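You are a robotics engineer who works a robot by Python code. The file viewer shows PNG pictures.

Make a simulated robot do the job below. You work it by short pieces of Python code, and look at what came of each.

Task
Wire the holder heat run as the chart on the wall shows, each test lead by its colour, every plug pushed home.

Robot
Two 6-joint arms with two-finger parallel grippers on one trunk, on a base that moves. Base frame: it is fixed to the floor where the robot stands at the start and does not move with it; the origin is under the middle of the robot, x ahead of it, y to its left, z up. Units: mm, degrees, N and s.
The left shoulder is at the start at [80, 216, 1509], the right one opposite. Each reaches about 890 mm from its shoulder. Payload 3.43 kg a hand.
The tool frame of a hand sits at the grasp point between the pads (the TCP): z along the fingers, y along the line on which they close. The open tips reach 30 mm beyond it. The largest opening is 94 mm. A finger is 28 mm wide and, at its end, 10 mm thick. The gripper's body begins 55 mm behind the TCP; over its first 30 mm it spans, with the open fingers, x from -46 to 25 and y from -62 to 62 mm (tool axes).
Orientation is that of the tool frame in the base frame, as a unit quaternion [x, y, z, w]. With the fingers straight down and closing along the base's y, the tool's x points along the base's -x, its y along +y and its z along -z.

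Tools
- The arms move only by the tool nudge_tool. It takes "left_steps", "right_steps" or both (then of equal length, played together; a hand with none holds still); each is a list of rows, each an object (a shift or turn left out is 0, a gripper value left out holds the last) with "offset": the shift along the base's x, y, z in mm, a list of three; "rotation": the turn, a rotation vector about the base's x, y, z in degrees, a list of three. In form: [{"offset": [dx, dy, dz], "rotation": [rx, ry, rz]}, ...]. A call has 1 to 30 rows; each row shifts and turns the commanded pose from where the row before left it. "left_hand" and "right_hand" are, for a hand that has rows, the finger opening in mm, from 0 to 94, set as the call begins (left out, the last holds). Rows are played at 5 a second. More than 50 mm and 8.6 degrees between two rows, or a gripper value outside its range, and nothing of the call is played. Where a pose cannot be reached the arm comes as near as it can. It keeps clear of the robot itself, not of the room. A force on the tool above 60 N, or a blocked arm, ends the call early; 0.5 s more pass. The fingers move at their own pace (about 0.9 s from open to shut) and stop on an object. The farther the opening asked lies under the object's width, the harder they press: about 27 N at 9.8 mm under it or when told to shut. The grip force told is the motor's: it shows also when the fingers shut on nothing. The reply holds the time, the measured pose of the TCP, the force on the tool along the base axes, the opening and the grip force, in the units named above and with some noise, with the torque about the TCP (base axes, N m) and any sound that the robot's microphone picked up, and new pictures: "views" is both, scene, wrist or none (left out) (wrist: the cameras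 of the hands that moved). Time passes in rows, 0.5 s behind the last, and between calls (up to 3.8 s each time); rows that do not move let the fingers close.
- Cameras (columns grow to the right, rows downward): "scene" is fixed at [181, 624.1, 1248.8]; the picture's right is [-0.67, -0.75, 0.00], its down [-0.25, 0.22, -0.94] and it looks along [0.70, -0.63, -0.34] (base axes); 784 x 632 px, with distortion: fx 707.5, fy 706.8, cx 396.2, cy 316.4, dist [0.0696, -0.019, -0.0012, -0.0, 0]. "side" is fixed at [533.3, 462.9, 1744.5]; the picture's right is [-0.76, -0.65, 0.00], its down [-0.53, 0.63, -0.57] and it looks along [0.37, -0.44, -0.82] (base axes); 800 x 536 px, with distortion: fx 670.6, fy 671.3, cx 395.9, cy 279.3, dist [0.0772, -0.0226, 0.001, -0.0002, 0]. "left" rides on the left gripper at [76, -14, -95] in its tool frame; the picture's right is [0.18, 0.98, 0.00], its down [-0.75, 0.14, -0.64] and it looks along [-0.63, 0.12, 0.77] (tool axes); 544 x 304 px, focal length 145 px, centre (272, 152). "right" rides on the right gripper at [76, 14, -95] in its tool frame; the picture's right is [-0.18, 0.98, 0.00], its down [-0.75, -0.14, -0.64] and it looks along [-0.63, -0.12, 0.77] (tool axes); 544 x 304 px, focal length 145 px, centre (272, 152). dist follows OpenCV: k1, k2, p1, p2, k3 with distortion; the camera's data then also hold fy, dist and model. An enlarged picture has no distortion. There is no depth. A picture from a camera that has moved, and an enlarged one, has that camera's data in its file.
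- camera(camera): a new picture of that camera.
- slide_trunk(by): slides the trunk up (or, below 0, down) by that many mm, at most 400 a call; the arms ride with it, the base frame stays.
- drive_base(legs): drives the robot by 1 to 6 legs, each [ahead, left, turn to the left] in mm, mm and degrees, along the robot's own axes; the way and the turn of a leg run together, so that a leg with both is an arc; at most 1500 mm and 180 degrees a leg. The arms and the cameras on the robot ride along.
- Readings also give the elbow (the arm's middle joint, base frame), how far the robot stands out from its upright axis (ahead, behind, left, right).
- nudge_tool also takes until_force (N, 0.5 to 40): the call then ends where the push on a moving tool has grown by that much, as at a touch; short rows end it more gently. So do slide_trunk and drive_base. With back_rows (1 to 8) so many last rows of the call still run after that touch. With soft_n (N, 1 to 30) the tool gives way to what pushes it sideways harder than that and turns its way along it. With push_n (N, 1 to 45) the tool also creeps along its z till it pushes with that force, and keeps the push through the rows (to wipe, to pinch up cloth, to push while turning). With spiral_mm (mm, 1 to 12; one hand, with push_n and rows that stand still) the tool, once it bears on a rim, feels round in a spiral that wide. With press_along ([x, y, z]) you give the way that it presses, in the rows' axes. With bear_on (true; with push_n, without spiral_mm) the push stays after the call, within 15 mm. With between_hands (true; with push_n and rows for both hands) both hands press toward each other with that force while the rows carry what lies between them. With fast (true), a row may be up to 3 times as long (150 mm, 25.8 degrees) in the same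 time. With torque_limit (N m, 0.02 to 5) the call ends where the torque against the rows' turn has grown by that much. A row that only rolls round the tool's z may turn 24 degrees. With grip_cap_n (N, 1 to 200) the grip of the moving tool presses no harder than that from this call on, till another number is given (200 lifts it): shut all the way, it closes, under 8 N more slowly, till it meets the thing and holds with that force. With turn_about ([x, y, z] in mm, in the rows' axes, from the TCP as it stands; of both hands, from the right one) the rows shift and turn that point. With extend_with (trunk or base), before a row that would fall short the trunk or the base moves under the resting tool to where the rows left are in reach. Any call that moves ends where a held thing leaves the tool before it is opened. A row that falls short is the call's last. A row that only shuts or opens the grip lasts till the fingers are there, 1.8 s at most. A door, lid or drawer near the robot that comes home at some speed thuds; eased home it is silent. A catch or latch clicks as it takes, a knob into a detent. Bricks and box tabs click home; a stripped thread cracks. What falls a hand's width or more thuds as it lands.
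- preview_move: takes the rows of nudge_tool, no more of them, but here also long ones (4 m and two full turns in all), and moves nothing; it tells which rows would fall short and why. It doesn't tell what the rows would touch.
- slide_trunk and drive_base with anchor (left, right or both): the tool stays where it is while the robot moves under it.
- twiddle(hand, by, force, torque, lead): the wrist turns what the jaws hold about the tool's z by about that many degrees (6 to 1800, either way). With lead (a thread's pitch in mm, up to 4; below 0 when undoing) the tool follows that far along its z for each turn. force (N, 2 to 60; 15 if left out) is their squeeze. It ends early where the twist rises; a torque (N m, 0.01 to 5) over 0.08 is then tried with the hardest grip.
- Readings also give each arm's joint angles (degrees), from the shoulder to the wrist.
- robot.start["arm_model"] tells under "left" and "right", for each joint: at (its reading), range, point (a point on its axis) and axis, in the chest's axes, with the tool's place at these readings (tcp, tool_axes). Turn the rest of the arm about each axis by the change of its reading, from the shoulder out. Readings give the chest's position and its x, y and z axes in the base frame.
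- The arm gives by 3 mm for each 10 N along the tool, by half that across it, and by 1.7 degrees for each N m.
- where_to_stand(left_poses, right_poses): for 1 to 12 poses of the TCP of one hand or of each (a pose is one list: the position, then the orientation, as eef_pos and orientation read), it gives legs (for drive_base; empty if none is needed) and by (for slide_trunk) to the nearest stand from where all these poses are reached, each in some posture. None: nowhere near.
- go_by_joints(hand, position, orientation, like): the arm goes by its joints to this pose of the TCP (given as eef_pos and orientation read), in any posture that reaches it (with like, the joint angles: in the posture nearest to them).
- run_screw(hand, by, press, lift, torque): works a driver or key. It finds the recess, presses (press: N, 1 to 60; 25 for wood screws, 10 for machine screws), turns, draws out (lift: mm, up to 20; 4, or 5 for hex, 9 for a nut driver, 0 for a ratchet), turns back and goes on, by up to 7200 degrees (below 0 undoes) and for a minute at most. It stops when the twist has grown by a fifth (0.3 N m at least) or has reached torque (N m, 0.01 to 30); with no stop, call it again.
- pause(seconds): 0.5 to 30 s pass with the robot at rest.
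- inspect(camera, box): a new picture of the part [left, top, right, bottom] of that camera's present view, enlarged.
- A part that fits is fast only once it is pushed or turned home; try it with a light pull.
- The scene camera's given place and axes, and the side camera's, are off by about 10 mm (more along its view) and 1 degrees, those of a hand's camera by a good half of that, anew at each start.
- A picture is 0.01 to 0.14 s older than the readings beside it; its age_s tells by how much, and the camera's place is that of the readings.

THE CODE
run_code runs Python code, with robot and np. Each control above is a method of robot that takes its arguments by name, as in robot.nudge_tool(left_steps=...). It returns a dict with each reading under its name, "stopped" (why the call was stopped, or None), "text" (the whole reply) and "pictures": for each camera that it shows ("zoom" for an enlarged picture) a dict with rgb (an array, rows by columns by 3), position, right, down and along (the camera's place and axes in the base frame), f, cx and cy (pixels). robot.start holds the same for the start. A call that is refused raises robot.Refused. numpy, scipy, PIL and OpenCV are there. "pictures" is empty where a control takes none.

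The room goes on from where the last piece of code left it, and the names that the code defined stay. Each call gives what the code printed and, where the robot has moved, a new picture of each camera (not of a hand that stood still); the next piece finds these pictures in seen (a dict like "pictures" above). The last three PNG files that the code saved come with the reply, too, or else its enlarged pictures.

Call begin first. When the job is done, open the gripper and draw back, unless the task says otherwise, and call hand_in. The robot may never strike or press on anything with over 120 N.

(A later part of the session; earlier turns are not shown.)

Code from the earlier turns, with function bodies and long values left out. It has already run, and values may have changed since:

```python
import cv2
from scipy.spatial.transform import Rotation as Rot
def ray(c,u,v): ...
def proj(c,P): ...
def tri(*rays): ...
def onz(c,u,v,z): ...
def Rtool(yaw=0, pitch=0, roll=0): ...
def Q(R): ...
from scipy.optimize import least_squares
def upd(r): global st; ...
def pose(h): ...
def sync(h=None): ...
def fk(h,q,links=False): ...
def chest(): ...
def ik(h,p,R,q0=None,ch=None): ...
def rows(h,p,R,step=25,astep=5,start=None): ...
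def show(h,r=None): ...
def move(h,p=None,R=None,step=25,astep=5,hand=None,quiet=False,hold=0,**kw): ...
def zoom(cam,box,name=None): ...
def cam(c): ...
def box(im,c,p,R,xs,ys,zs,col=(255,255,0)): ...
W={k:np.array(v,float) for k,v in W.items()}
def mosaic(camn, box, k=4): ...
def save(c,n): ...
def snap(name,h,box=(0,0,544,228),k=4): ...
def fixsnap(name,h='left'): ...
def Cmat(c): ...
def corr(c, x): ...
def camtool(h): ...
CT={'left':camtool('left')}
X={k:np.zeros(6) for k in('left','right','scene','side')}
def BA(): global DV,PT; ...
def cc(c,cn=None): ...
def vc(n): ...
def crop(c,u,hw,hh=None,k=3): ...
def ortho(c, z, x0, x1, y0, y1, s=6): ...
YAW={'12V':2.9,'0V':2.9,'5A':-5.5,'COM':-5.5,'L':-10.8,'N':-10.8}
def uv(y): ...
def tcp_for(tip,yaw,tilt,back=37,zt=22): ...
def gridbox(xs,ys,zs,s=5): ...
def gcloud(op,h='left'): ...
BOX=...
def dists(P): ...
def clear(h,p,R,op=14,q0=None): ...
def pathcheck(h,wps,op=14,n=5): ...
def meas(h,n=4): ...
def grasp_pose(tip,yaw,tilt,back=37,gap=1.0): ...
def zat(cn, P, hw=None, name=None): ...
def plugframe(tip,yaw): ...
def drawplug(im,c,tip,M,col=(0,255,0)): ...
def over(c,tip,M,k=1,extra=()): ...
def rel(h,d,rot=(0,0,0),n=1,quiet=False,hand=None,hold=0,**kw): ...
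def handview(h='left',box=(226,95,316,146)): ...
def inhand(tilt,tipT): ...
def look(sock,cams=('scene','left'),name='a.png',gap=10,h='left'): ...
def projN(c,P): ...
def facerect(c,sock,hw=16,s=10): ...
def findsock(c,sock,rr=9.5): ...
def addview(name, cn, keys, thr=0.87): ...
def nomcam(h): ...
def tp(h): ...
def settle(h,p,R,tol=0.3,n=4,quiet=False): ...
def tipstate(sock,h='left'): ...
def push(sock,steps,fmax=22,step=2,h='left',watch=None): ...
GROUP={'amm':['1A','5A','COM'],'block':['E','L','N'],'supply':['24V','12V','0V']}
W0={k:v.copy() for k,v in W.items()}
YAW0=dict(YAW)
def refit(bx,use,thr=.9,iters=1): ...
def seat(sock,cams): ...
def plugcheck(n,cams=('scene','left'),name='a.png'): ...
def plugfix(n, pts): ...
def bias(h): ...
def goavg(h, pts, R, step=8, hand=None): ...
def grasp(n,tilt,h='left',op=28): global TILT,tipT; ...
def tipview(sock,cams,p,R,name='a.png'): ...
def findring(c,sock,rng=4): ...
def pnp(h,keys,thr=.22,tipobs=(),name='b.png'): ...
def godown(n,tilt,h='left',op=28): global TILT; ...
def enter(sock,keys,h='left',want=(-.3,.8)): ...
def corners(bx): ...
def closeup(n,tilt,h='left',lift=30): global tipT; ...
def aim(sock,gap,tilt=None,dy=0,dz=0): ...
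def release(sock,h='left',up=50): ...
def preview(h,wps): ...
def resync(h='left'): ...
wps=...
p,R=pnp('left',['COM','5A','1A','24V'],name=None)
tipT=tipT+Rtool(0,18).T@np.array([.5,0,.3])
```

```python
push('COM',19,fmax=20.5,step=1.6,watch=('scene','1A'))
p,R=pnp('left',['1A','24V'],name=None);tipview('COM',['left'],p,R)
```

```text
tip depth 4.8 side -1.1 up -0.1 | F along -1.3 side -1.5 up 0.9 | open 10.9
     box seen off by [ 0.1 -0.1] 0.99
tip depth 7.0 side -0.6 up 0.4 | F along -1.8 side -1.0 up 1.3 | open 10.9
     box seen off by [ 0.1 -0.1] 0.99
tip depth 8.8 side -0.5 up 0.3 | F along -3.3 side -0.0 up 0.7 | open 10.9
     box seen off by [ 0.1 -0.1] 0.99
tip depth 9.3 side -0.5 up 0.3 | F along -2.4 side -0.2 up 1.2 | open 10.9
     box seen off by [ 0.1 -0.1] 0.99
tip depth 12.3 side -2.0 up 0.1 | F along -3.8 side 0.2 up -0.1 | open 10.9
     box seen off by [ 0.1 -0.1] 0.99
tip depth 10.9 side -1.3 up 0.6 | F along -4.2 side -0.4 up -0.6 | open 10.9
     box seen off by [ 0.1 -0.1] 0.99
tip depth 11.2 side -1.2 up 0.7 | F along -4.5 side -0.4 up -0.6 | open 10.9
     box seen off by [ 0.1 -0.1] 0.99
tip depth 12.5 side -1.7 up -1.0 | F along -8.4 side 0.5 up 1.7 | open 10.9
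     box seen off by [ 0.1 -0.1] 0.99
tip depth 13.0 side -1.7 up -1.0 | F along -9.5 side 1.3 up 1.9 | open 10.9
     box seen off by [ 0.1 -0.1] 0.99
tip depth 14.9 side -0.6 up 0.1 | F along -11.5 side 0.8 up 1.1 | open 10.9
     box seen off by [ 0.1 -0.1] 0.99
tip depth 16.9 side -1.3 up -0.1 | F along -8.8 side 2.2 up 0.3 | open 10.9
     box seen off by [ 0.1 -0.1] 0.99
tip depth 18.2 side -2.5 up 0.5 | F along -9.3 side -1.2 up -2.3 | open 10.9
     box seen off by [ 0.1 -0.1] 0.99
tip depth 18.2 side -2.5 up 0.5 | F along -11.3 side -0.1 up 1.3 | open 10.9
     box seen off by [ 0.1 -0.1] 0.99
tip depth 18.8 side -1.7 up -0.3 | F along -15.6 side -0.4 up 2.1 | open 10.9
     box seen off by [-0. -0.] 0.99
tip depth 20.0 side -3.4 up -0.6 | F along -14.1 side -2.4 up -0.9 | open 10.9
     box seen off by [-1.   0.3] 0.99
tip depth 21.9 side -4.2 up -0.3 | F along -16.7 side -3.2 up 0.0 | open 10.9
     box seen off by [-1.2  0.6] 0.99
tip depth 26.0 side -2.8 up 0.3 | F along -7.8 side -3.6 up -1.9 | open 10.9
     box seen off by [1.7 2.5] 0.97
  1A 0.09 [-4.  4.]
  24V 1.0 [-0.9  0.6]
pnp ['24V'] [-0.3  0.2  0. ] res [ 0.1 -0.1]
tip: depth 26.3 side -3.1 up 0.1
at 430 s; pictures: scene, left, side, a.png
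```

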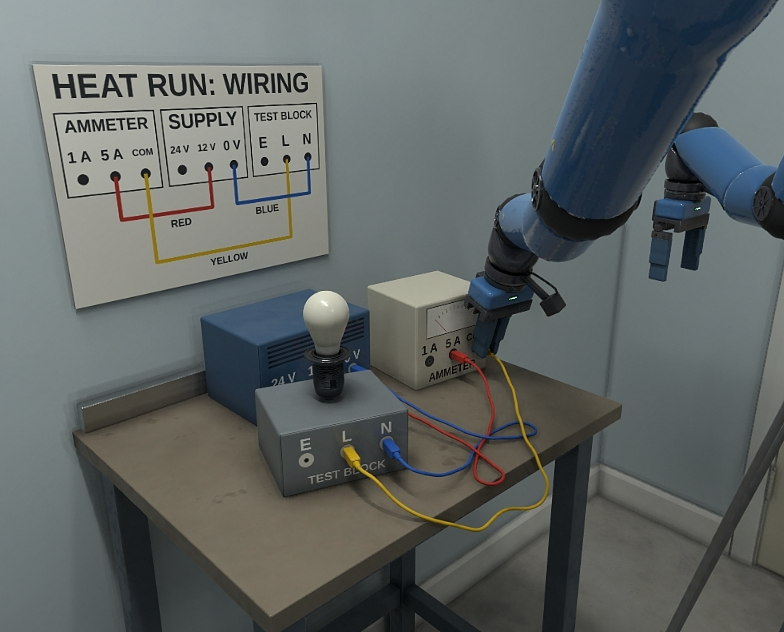

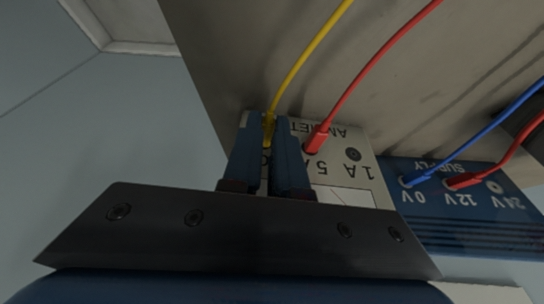

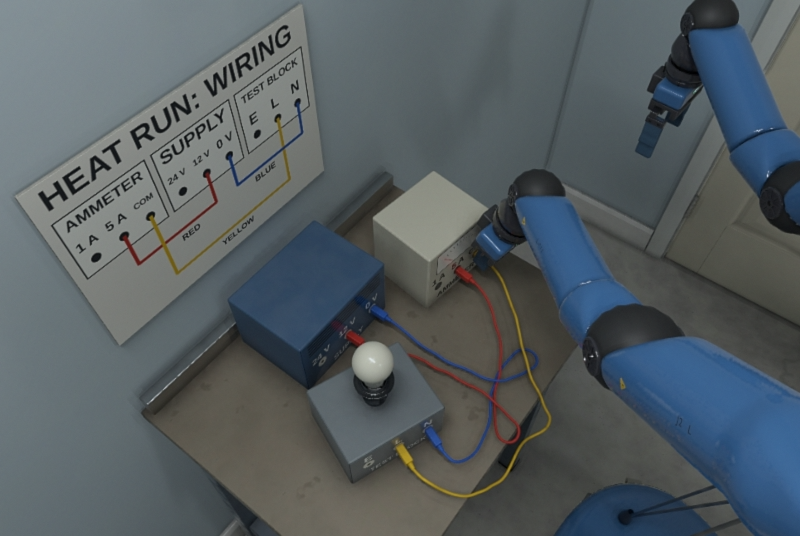

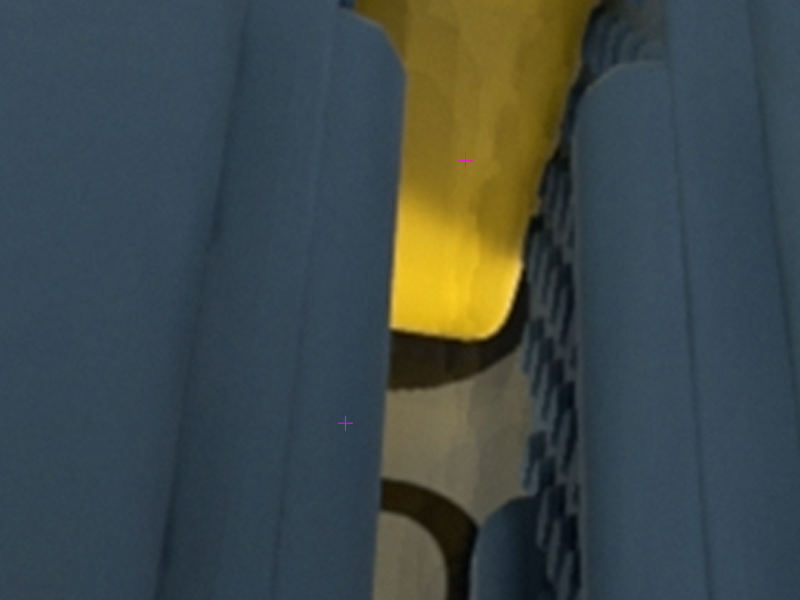

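```python
release('COM',up=65)
def refit2(bx,use):
    ks=GROUP[bx];ob=[]
    for cn,k in use:
        c=zat(cn,W[k]);u,sc,o,_=findring(c,k,rng=6.5);print(' ',cn,k,round(sc,2),np.array(o))
        if sc>.3: ob.append((c,k,u,1 if cn in('scene','side') else .3))
    m=W[ks[1]].copy()
    def T(x,k): return m+[x[0],x[1],0]+Rot.from_euler('z',x[2],degrees=True).apply(W[k]-m)
    s=least_squares(lambda x:np.r_[np.concatenate([w*(proj(c,T(x,k))-u) for c,k,u,w in ob]),x*[.02,.02,.1]],np.zeros(3),loss='soft_l1')
    new={k:T(s.x,k) for k in ks}
    for k in ks: W[k]=new[k];YAW[k]+=s.x[2]
    BOX[bx][0]=W[ks[1]][:2].copy();BOX[bx][1]=YAW[ks[1]]
    print(bx,'moved',s.x,'total',W[ks[1]]-W0[ks[1]],round(YAW[ks[1]]-YAW0[ks[1]],1),'res',np.abs(s.fun[:-3]).max().round(1))
a=uv(YAW['5A']);b=uv(YAW['5A']+90)
for k,d in zip(GROUP['amm'],(4.3,6.1,7.9)): W[k]=W[k]+a*d-b*2.8;YAW[k]+=2.1
for i in range(2): refit2('amm',[('scene','1A'),('scene','5A'),('scene','COM'),('side','1A'),('left','1A'),('left','5A'),('left','COM')])
save(np.vstack([seat('COM',['scene','left']),seat('5A',['scene','left'])]),'a.png')
```

```text
tip depth 26.2 side -1.5 up -1.2 | F along -3.4 side -4.6 up -3.3 | open 10.9
left t 432.9 p [ 862.3 -164.3  831.3] z [ 29.7  -3.8 -95.4] F [-0.4, -0.3, 0.5] T [-0.01, -0.02, -0.02] open 24.0 grip 0.1 q [-40.1, 40.7, 0.0, 38.7, -10.5, -65.1, 37.7] 
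    ["left joints allow a turn about the tool's z of: [210.0, -130.0]"]
left t 435.5 p [ 841.7 -160.4  894.8] z [ 30.9  -3.4 -95.1] F [0.2, -0.3, -1.1] T [-0.01, 0.02, 0.0] open 24.0 grip 0.1 q [-41.5, 33.4, 0.0, 63.2, -10.4, -81.8, 35.9] 
    ["left joints allow a turn about the tool's z of: [200.0, -130.0]"]
Traceback (most recent call last):
  File "code74", line 17, in <module>
    for i in range(2): refit2('amm',[('scene','1A'),('scene','5A'),('scene','COM'),('side','1A'),('left','1A'),('left','5A'),('left','COM')])
                       ~~~~~~^^^^^^^^^^^^^^^^^^^^^^^^^^^^^^^^^^^^^^^^^^^^^^^^^^^^^^^^^^^^^^^^^^^^^^^^^^^^^^^^^^^^^^^^^^^^^^^^^^^^^^^^^^^^^^^^
  File "code74", line 6, in refit2
    c=zat(cn,W[k]);u,sc,o,_=findring(c,k,rng=6.5);print(' ',cn,k,round(sc,2),np.array(o))
                            ~~~~~~~~^^^^^^^^^^^^^
  File "code31", line 9, in findring
    da,db=o[ix]/s,o[iy]/s;cv2.circle(im,(hw*s+o[ix],hw*s+o[iy]),90,(0,255,0),1)
                          ~~~~~~~~~~^^^^^^^^^^^^^^^^^^^^^^^^^^^^^^^^^^^^^^^^^^^
cv2.error: OpenCV(4.12.0) :-1: error: (-5:Bad argument) in function 'circle'
> Overload resolution failed:
>  - Can't parse 'center'. Sequence item with index 0 has a wrong type
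>  - Can't parse 'center'. Sequence item with index 0 has a wrong type
at 435 s; pictures: scene, left, side, 1172_zoom.png
```

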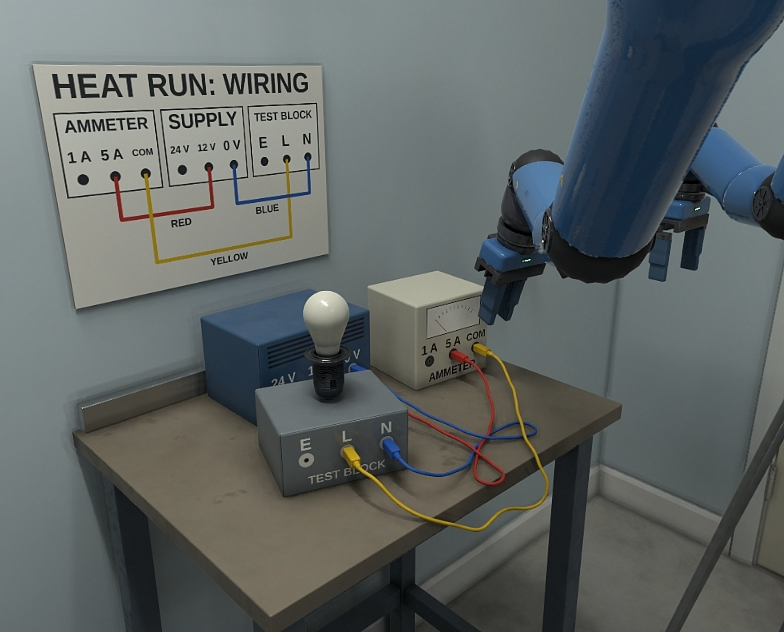

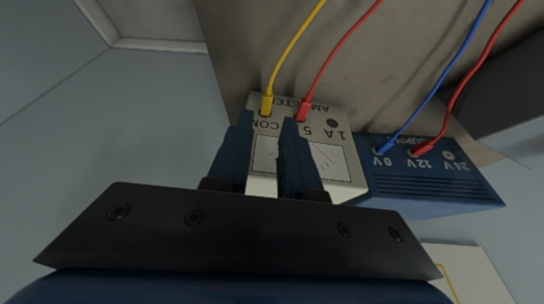

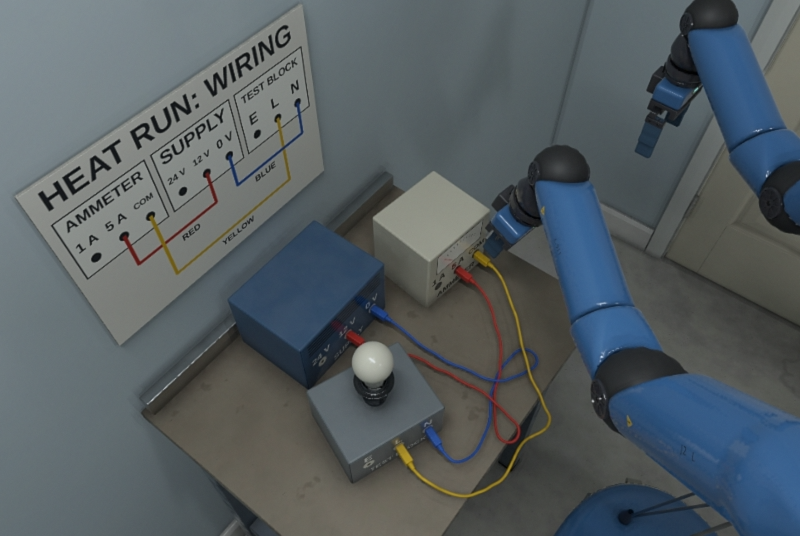

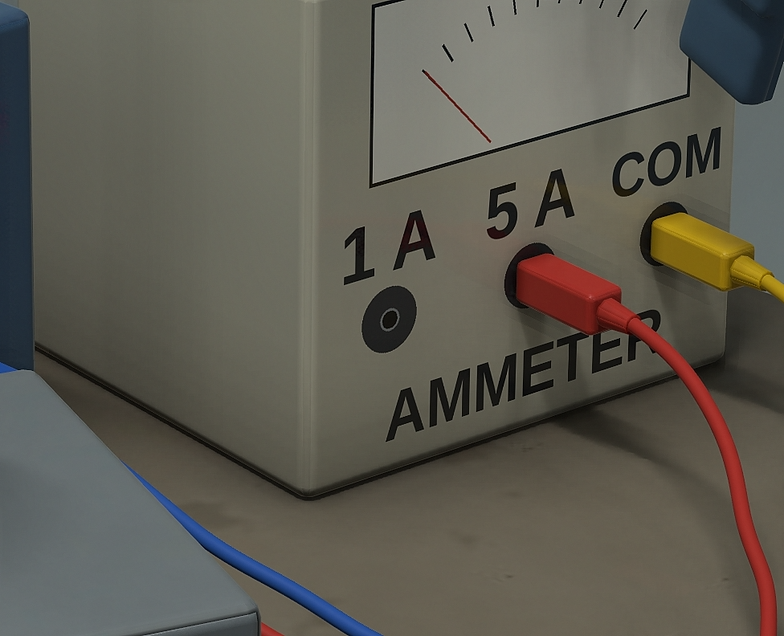

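```python
_fr=findring
def findring(c,sock,rng=4): return _fr(c,sock,int(rng))
for i in range(2): refit2('amm',[('scene','1A'),('scene','5A'),('scene','COM'),('side','1A'),('left','1A'),('left','COM')])
save(np.vstack([seat('COM',['scene','side']),seat('5A',['scene','side'])]),'a.png')
save(np.vstack([seat('L',['scene','side']),seat('N',['scene','side'])]),'b.png')
camT=corr(CT['left'],X['left'])['position']
def campose(P,R): return np.array(P)-R@camT,R
va=campose(W['5A']-uv(YAW['5A'])*9+uv(YAW['5A']+90)*100+[0,0,215],Rtool(YAW['5A']-90,10))
vs=campose(W['12V']-uv(3.1)*9+uv(93.1)*45+[0,0,205],Rtool(3.1-90,8))
wps=[([815,-120,945],Rtool(-30,15)),va,([915,10,975],va[1]),vs];preview('left',wps);pathcheck('left',wps,94)
```

```text
scene 1A 1.0 [1.2 0.1]
  scene 5A 0.66 [1.  0.1]
  scene COM 0.65 [ 1.1 -0.1]
  side 1A 0.92 [1.2 0.7]
  left 1A 1.0 [-0.2 -0.5]
  left COM 0.72 [-0.3 -0.9]
amm moved [ 0.2  0.9 -0.2] total [ 7.7 -2.4  0. ] 1.7 res 1.4
  scene 1A 1.0 [ 0.1 -0.1]
  scene 5A 0.64 [-0. -0.]
  scene COM 0.66 [ 0.2 -0.1]
  side 1A 0.93 [-0.   0.2]
  left 1A 1.0 [-0.8 -0.8]
  left COM 0.72 [-1.1 -0.9]
amm moved [ 0. -0. -0.] total [ 7.7 -2.4  0. ] 1.7 res 1.3
every row is in reach
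[ 815 -120  945] {'fing': ('amm', 27.6), 'fing2': ('amm', 27.6), 'body': ('amm', 79.2), 'cam': ('amm', 145.2), 'arm': ('amm', 173), 'ik': 0, 'q5': -96}
[896.5 -95.8 948.9] {'fing': ('amm', 16.7), 'fing2': ('amm', 16.7), 'body': ('amm', 97.8), 'cam': ('amm', 114.0), 'arm': ('bulb', 150), 'ik': 0, 'q5': -96}
[915  10 975] {'fing': ('amm', 23.2), 'fing2': ('amm', 23.2), 'body': ('bulb', 102.8), 'cam': ('bulb', 62.6), 'arm': ('bulb', 116), 'ik': 0, 'q5': -105}
[951.4  67.5 936.8] {'fing': ('supply', 17.6), 'fing2': ('supply', 17.6), 'body': ('bulb', 67.8), 'cam': ('bulb', 49.3), 'arm': ('bulb', 94), 'ik': 0, 'q5': -103}
at 435 s; pictures: scene, side, a.png, b.png
```

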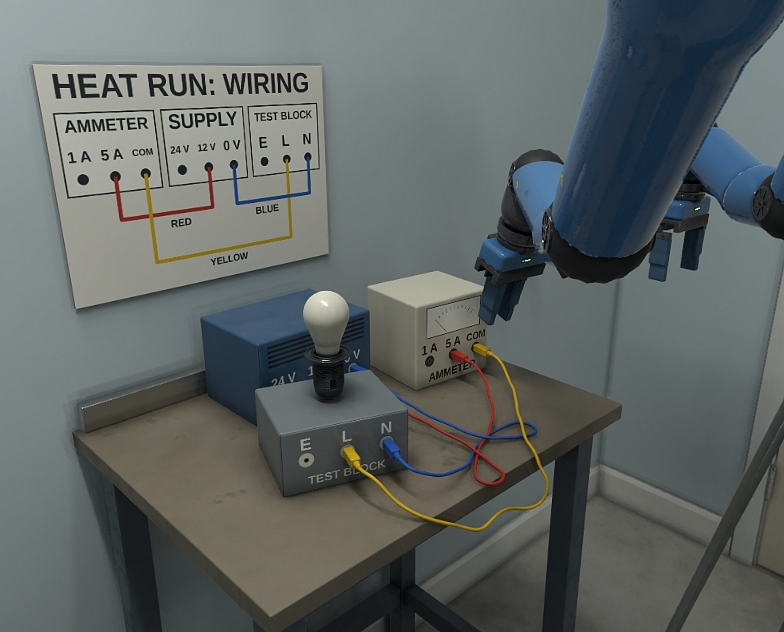

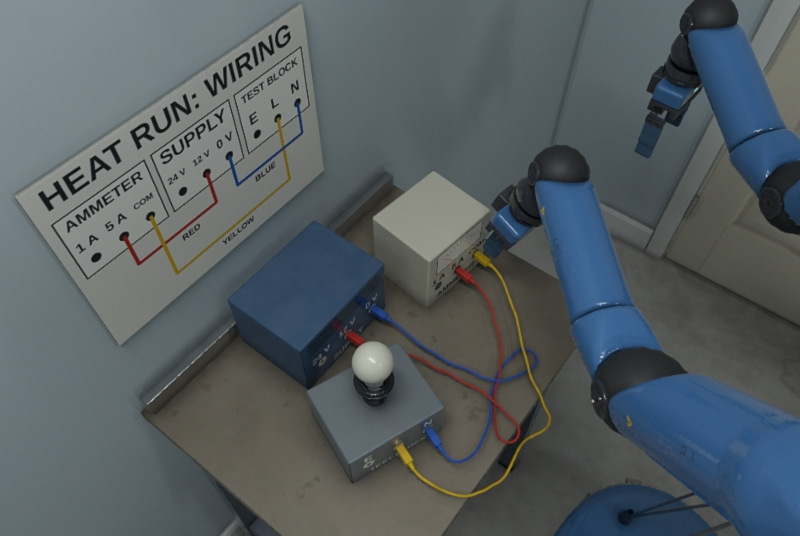

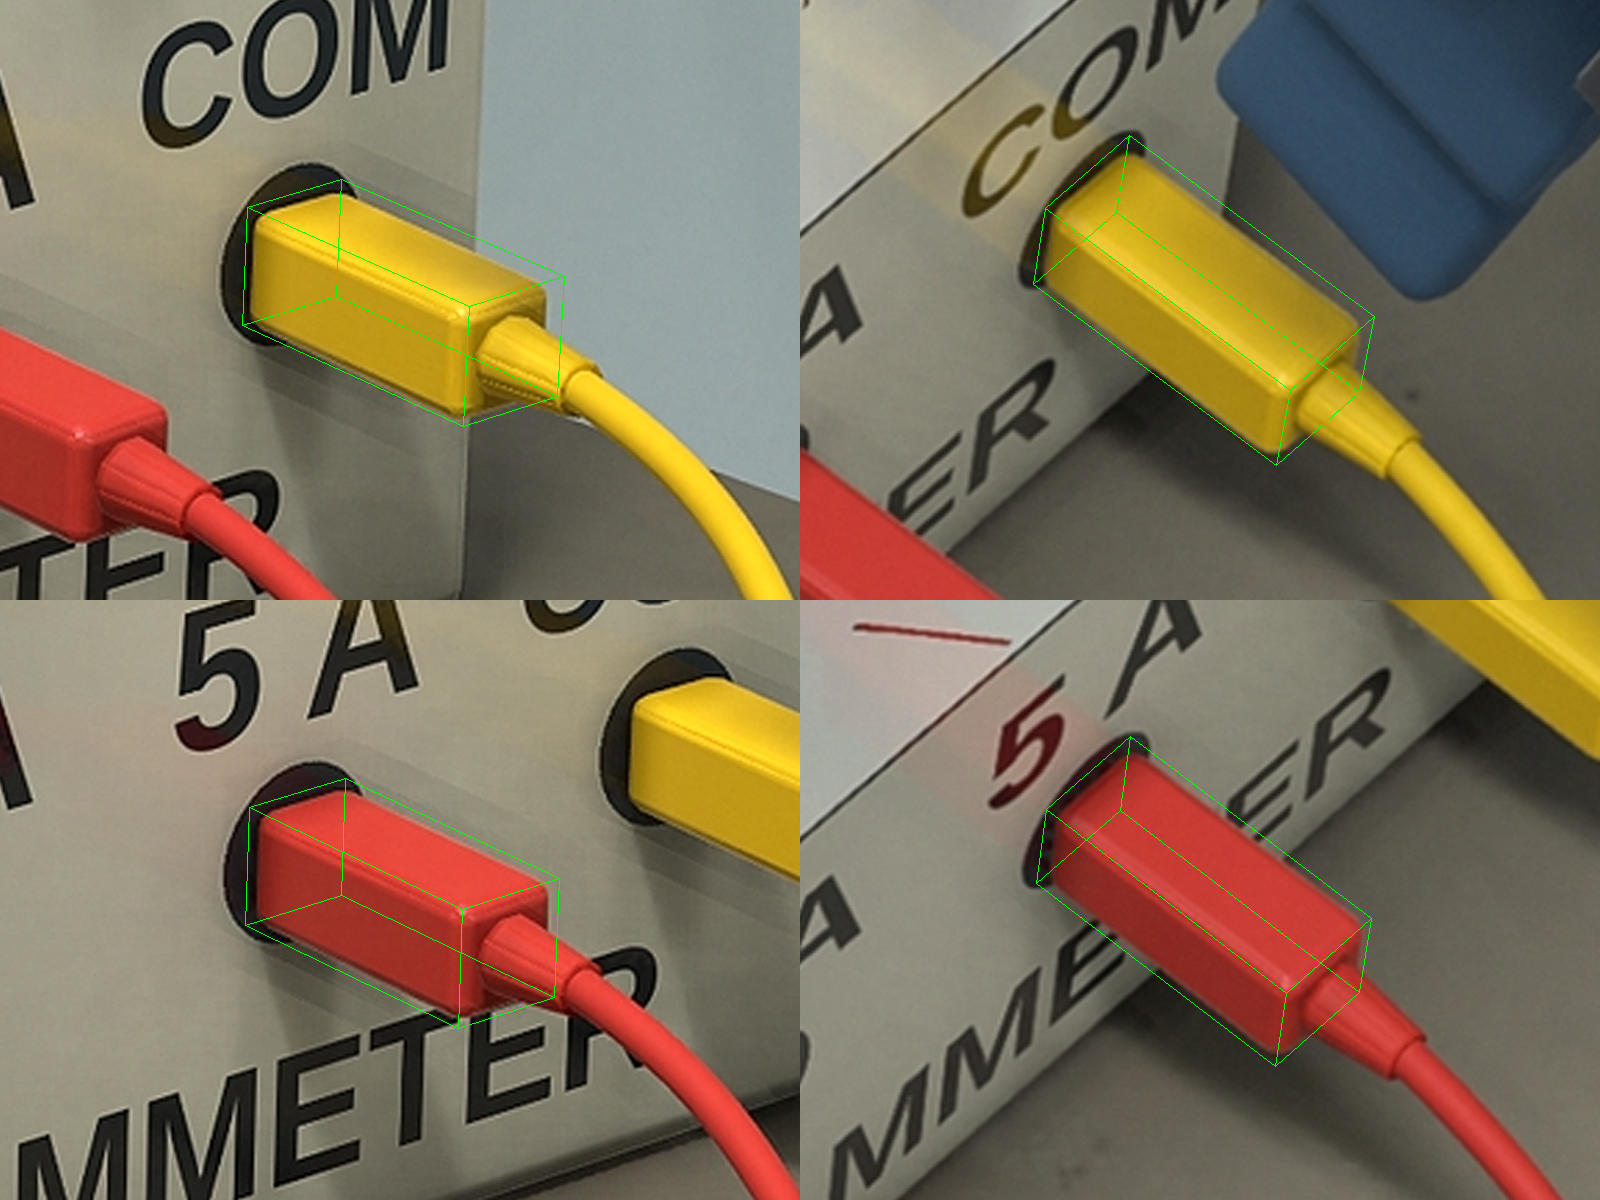

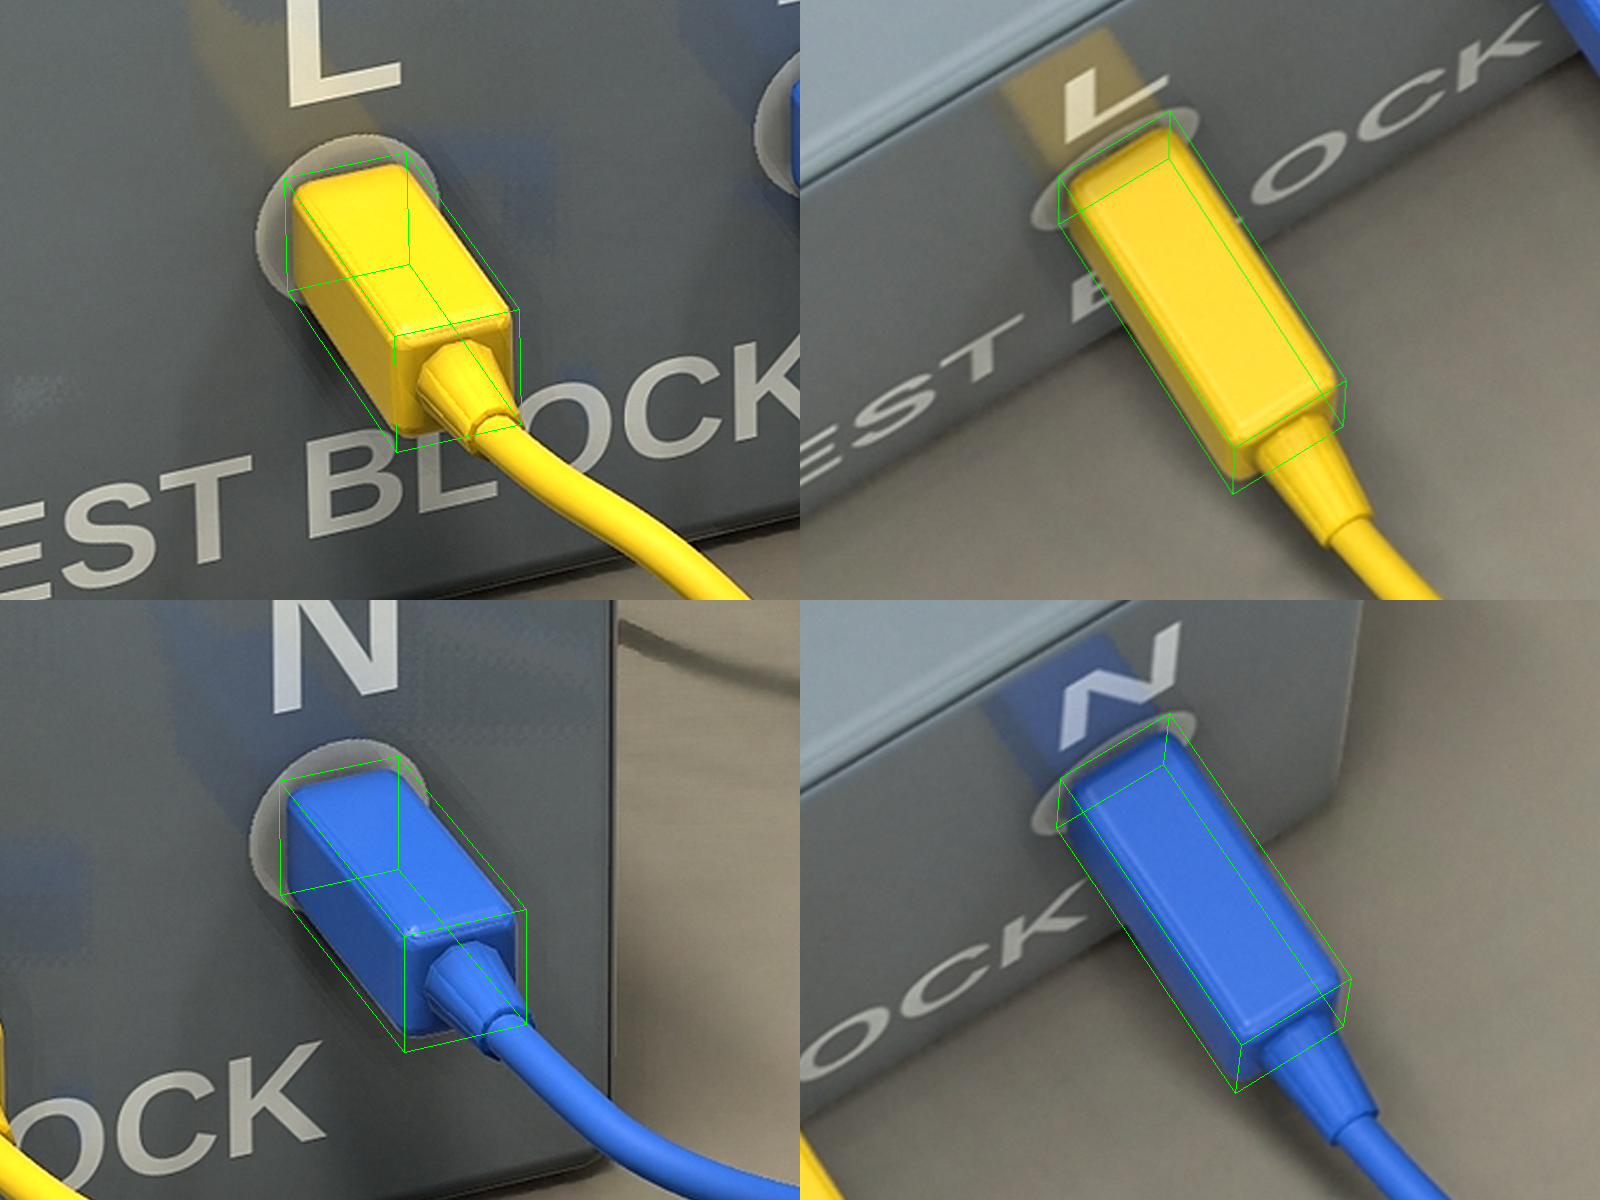

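```python
move('left',*wps[0],quiet=True);move('left',*va,hand=94,step=15)
def graze(socks):
    ims=[]
    for k in socks:
        P=W[k]-uv(YAW[k])*8;c=zat('left',P);hw=26*c['f']/((P-c['position'])@c['along']);cr=crop(c,proj(c,P),hw,hw*.7,400/hw)
        ims.append(cv2.resize(np.clip(cr['rgb']*1.6,0,255).astype(np.uint8),(800,560)))
    return np.hstack(ims)
g1=graze(['5A','COM'])
move('left',*wps[2],step=15,quiet=True);move('left',*vs,step=12)
save(np.vstack([g1,graze(['12V','0V'])]),'a.png')
```

```text
left t 440.0 p [897.1 -96.8 949.9] z [ -1.4 -18.1 -98.3] F [-0.3, -0.4, 0.0] T [-0.05, 0.0, -0.01] open 93.6 grip 0.0 q [-26.8, 43.9, 0.0, 55.5, 9.7, -95.3, -65.9] 
    ["left joints allow a turn about the tool's z of: [100.0, -230.0]"]
left t 443.8 p [951.2  66.5 936.6] z [  0.5 -13.7 -99.1] F [-0.3, -0.3, 0.2] T [0.0, -0.02, 0.0] open 93.6 grip 0.1 q [-11.2, 43.0, 0.0, 55.0, 7.7, -96.0, -74.6] 
    ["left joints allow a turn about the tool's z of: [90.0, -240.0]"]
at 444 s; pictures: scene, left, side, a.png
```

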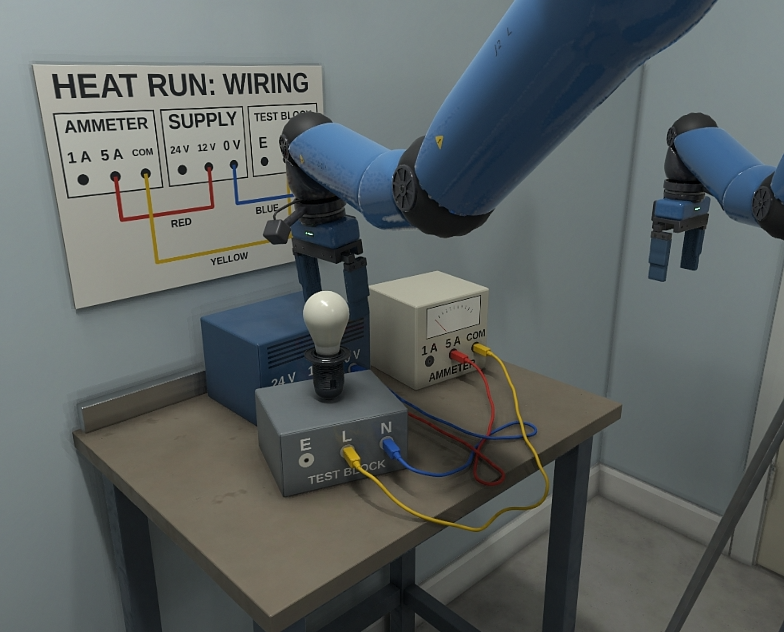

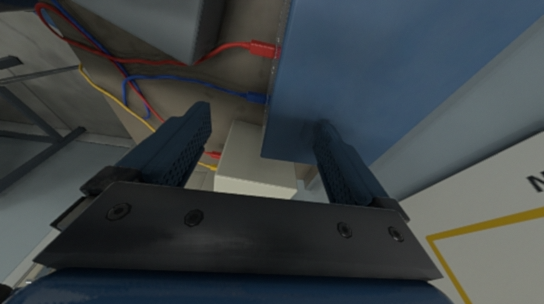

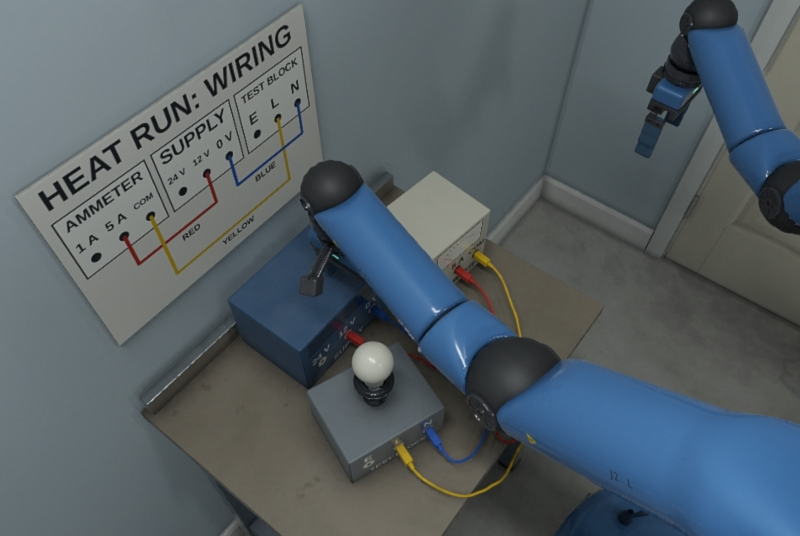

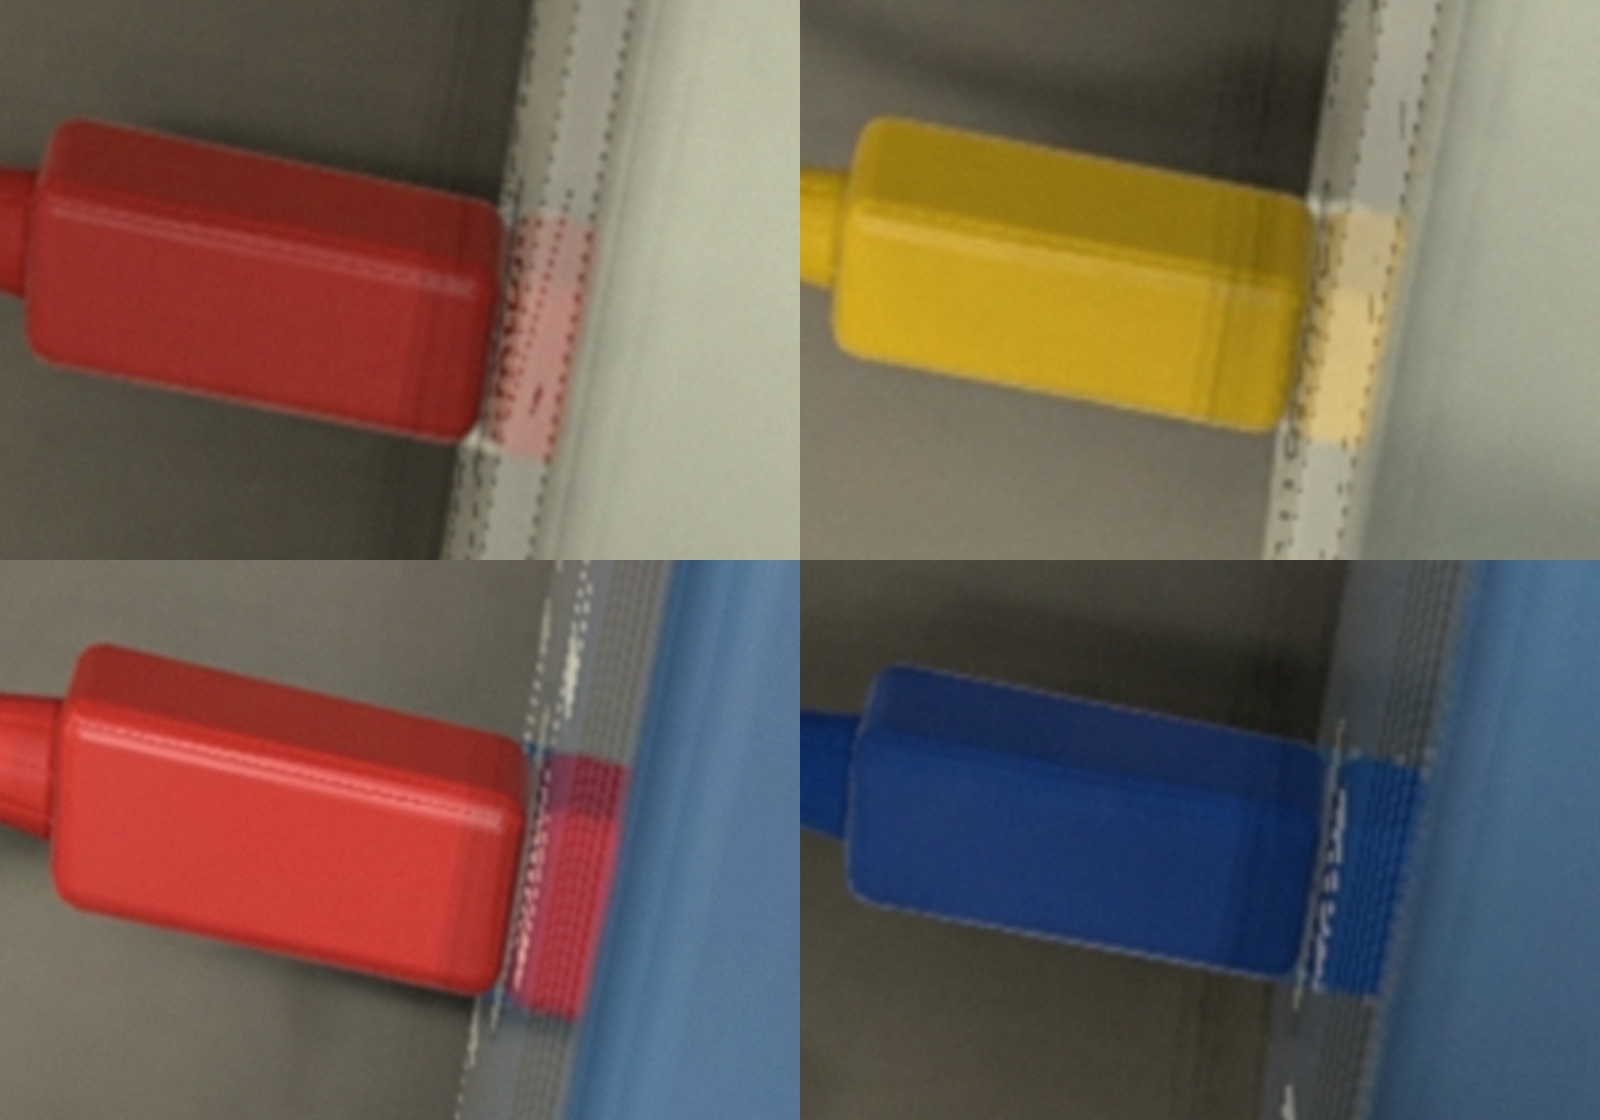

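```python
wps=[([905,15,975],vs[1]),([800,-20,985],Rtool(-30,15))];pathcheck('left',wps,94)
for w in wps: move('left',*w,quiet=True)
r=upd(robot.slide_trunk(by=120));resync();sync('right')
r=upd(robot.drive_base(legs=[[-270,0,0]]));print(r['stopped']);resync();sync('right')
upd(robot.pause(seconds=5));show('left');show('right')
save(np.vstack([np.hstack([seat(k,['side']) for k in ks]) for ks in(('5A','12V'),('0V','N'),('COM','L'))])[::1],'a.png')
zat('side',[830,30,800],hw=190,name='b.png')
```

```text
[905  15 975] {'fing': ('supply', 25.3), 'fing2': ('supply', 25.3), 'body': ('bulb', 70.5), 'cam': ('bulb', 43.0), 'arm': ('bulb', 96), 'ik': 0, 'q5': -107}
[800 -20 985] {'fing': ('supply', 60.6), 'fing2': ('supply', 60.6), 'body': ('bulb', 98.9), 'cam': ('bulb', 56.1), 'arm': ('bulb', 118), 'ik': 0, 'q5': -108}
None
left t 457.2 p [ 534.2  -19.1 1105.4] z [ 23.1 -13.4 -96.4] F [-1.2, -0.9, 0.5] T [-0.04, 0.02, 0.0] open 93.6 grip 0.0 q [-28.0, 18.4, 0.0, 104.7, 0.5, -107.7, -1.4] 
right t 457.2 p [ 503.6 -534.5 1032.5] z [  -0.2    0.2 -100. ] F [0.4, 0.0, 0.6] T [0.04, -0.02, 0.02] open 94.1 grip 0.1 q [38.0, 27.2, 0.0, 78.5, 0.0, -105.7, -38.0]
at 457 s; pictures: scene, right, left, side, a.png, b.png
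```

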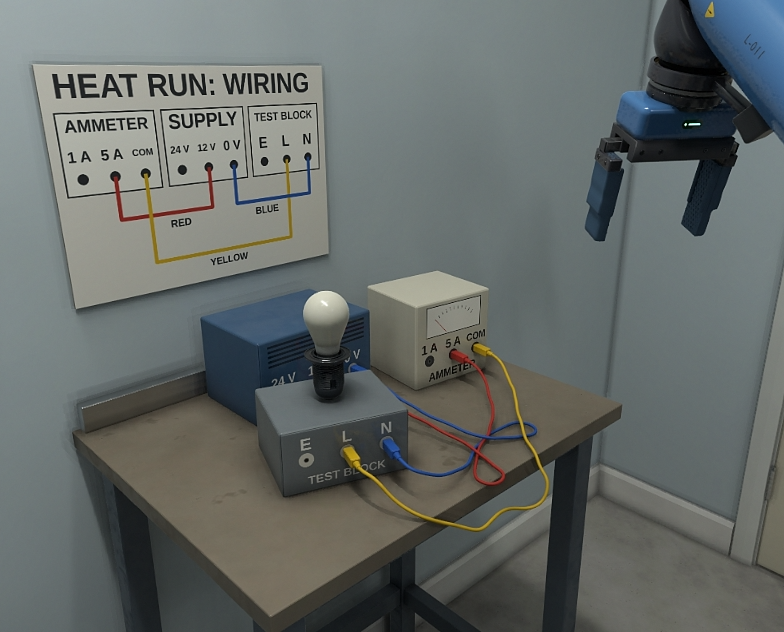

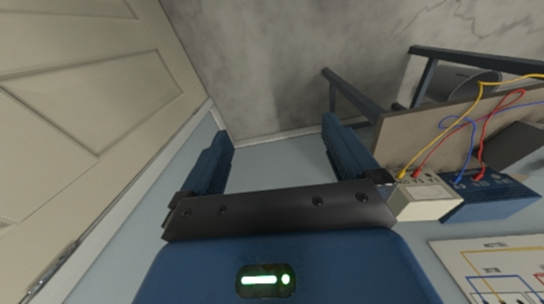

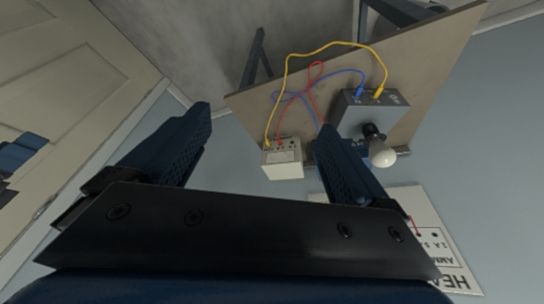

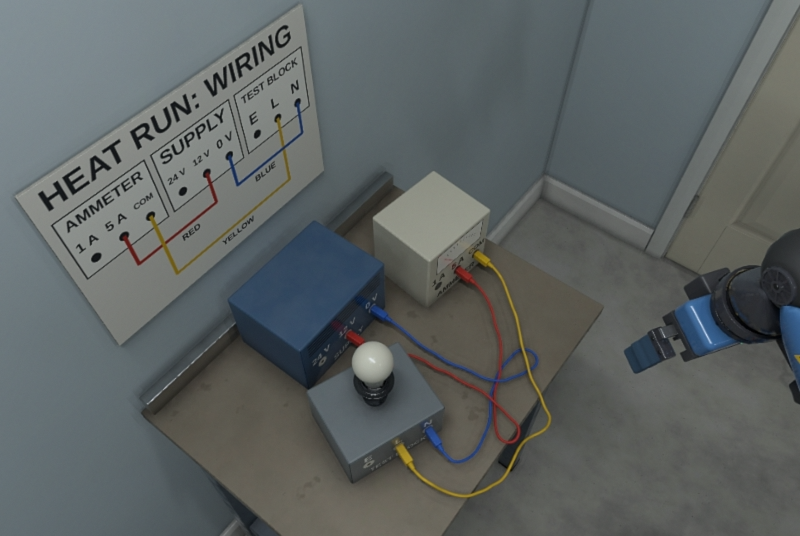

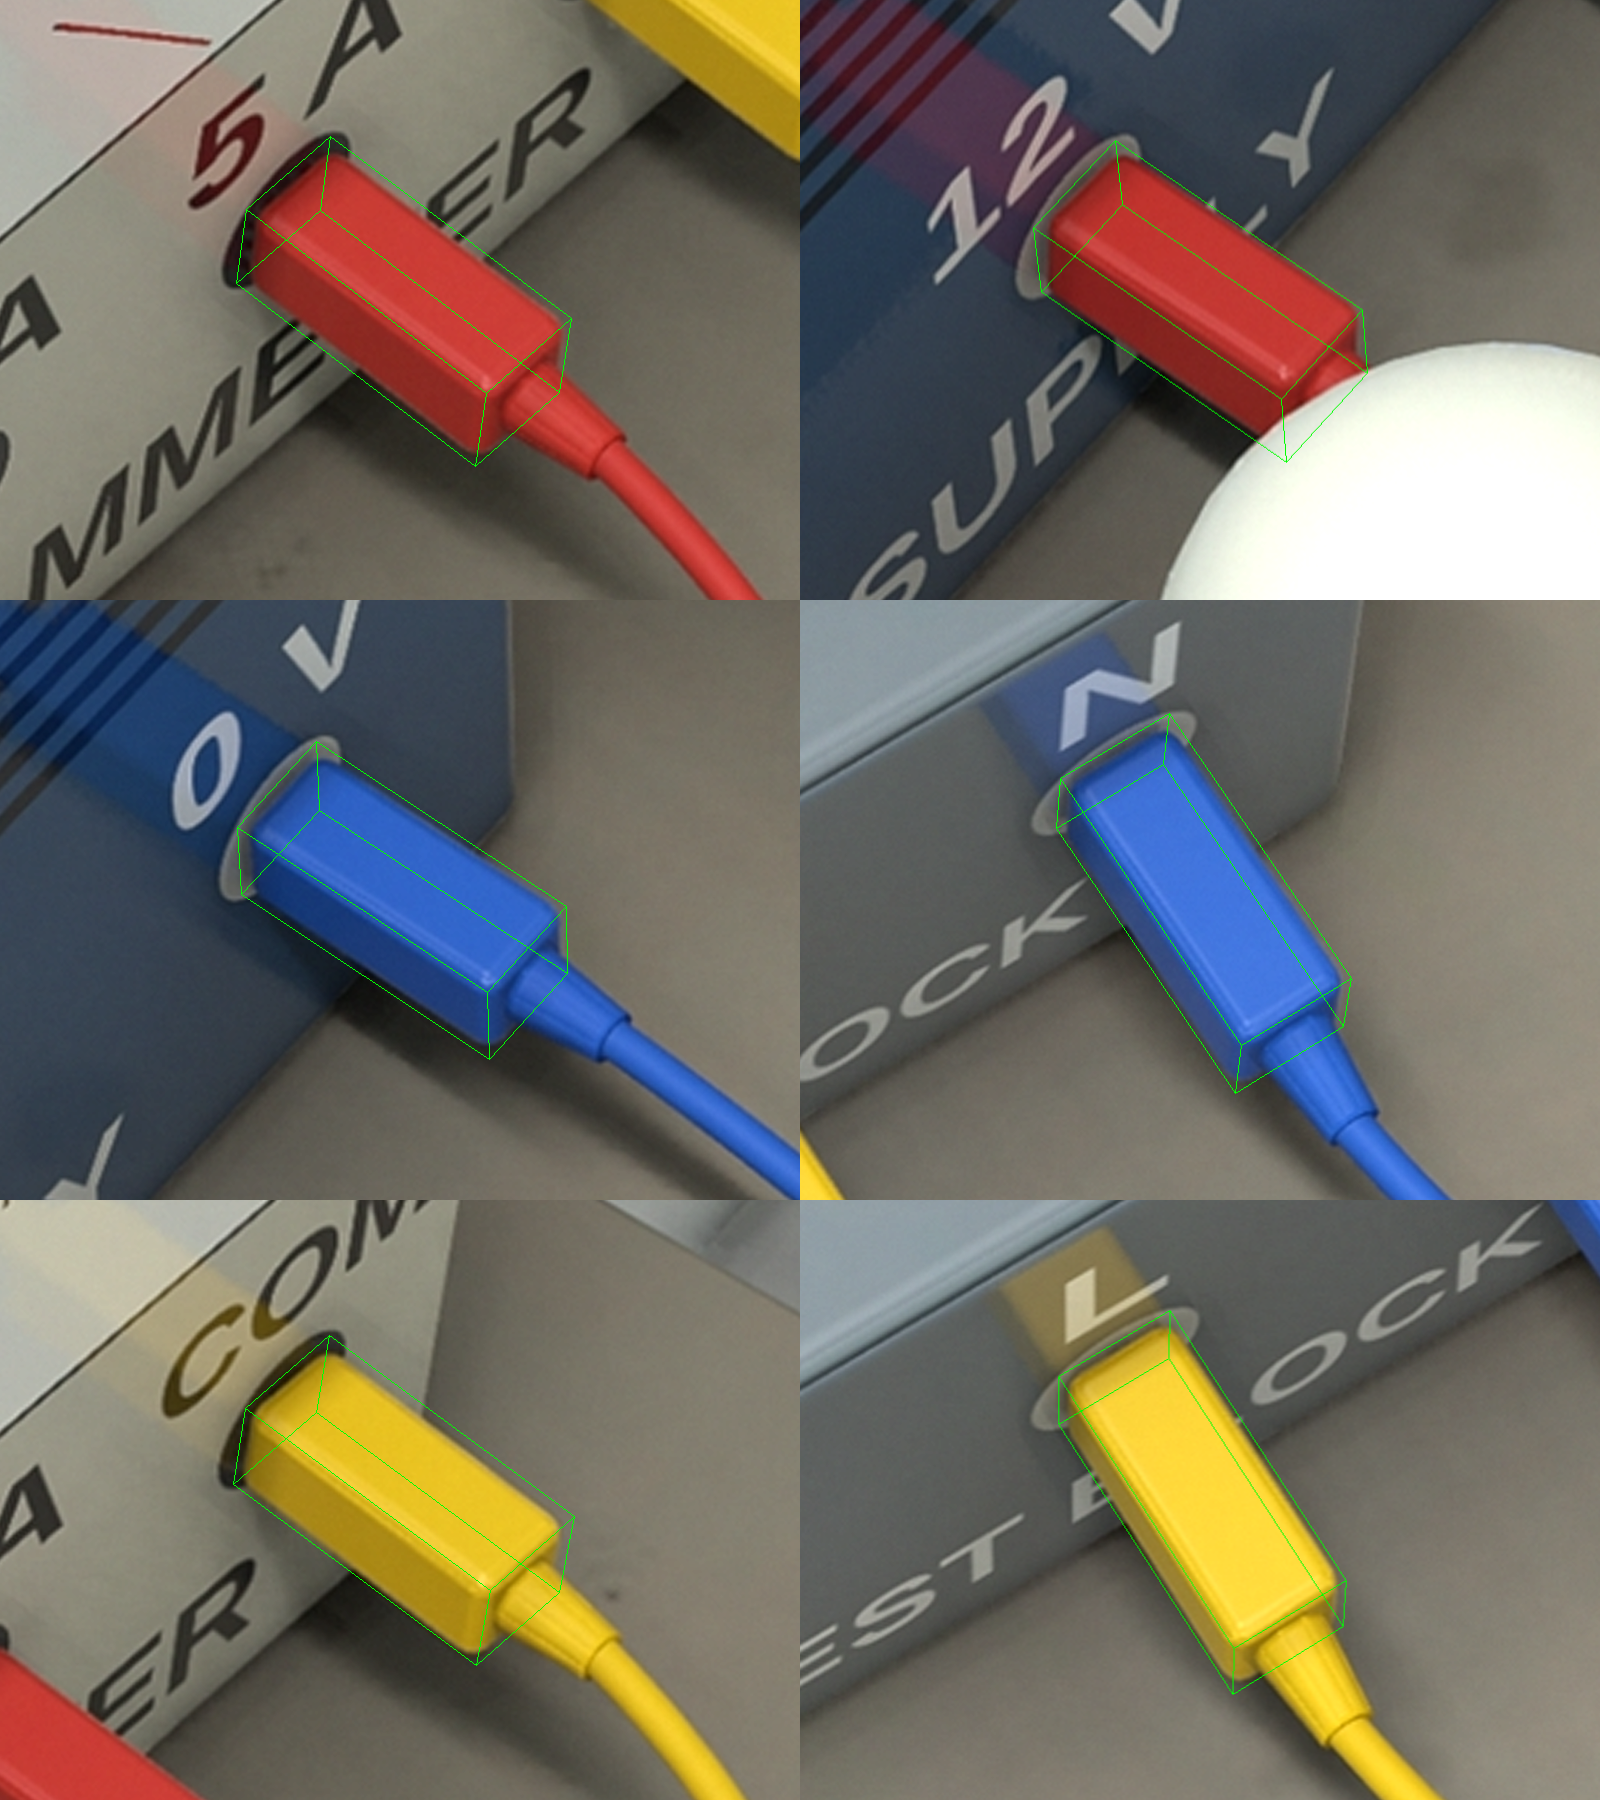

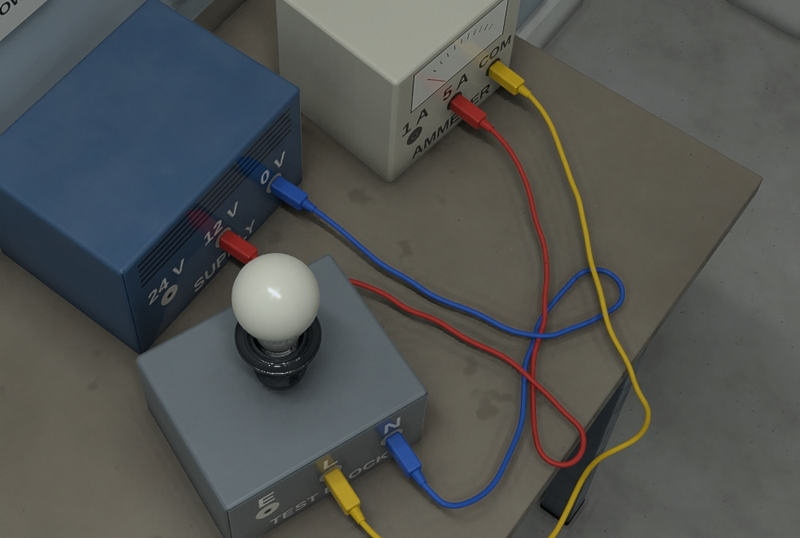

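Request:
hand_in()

```text
Handed in.
```

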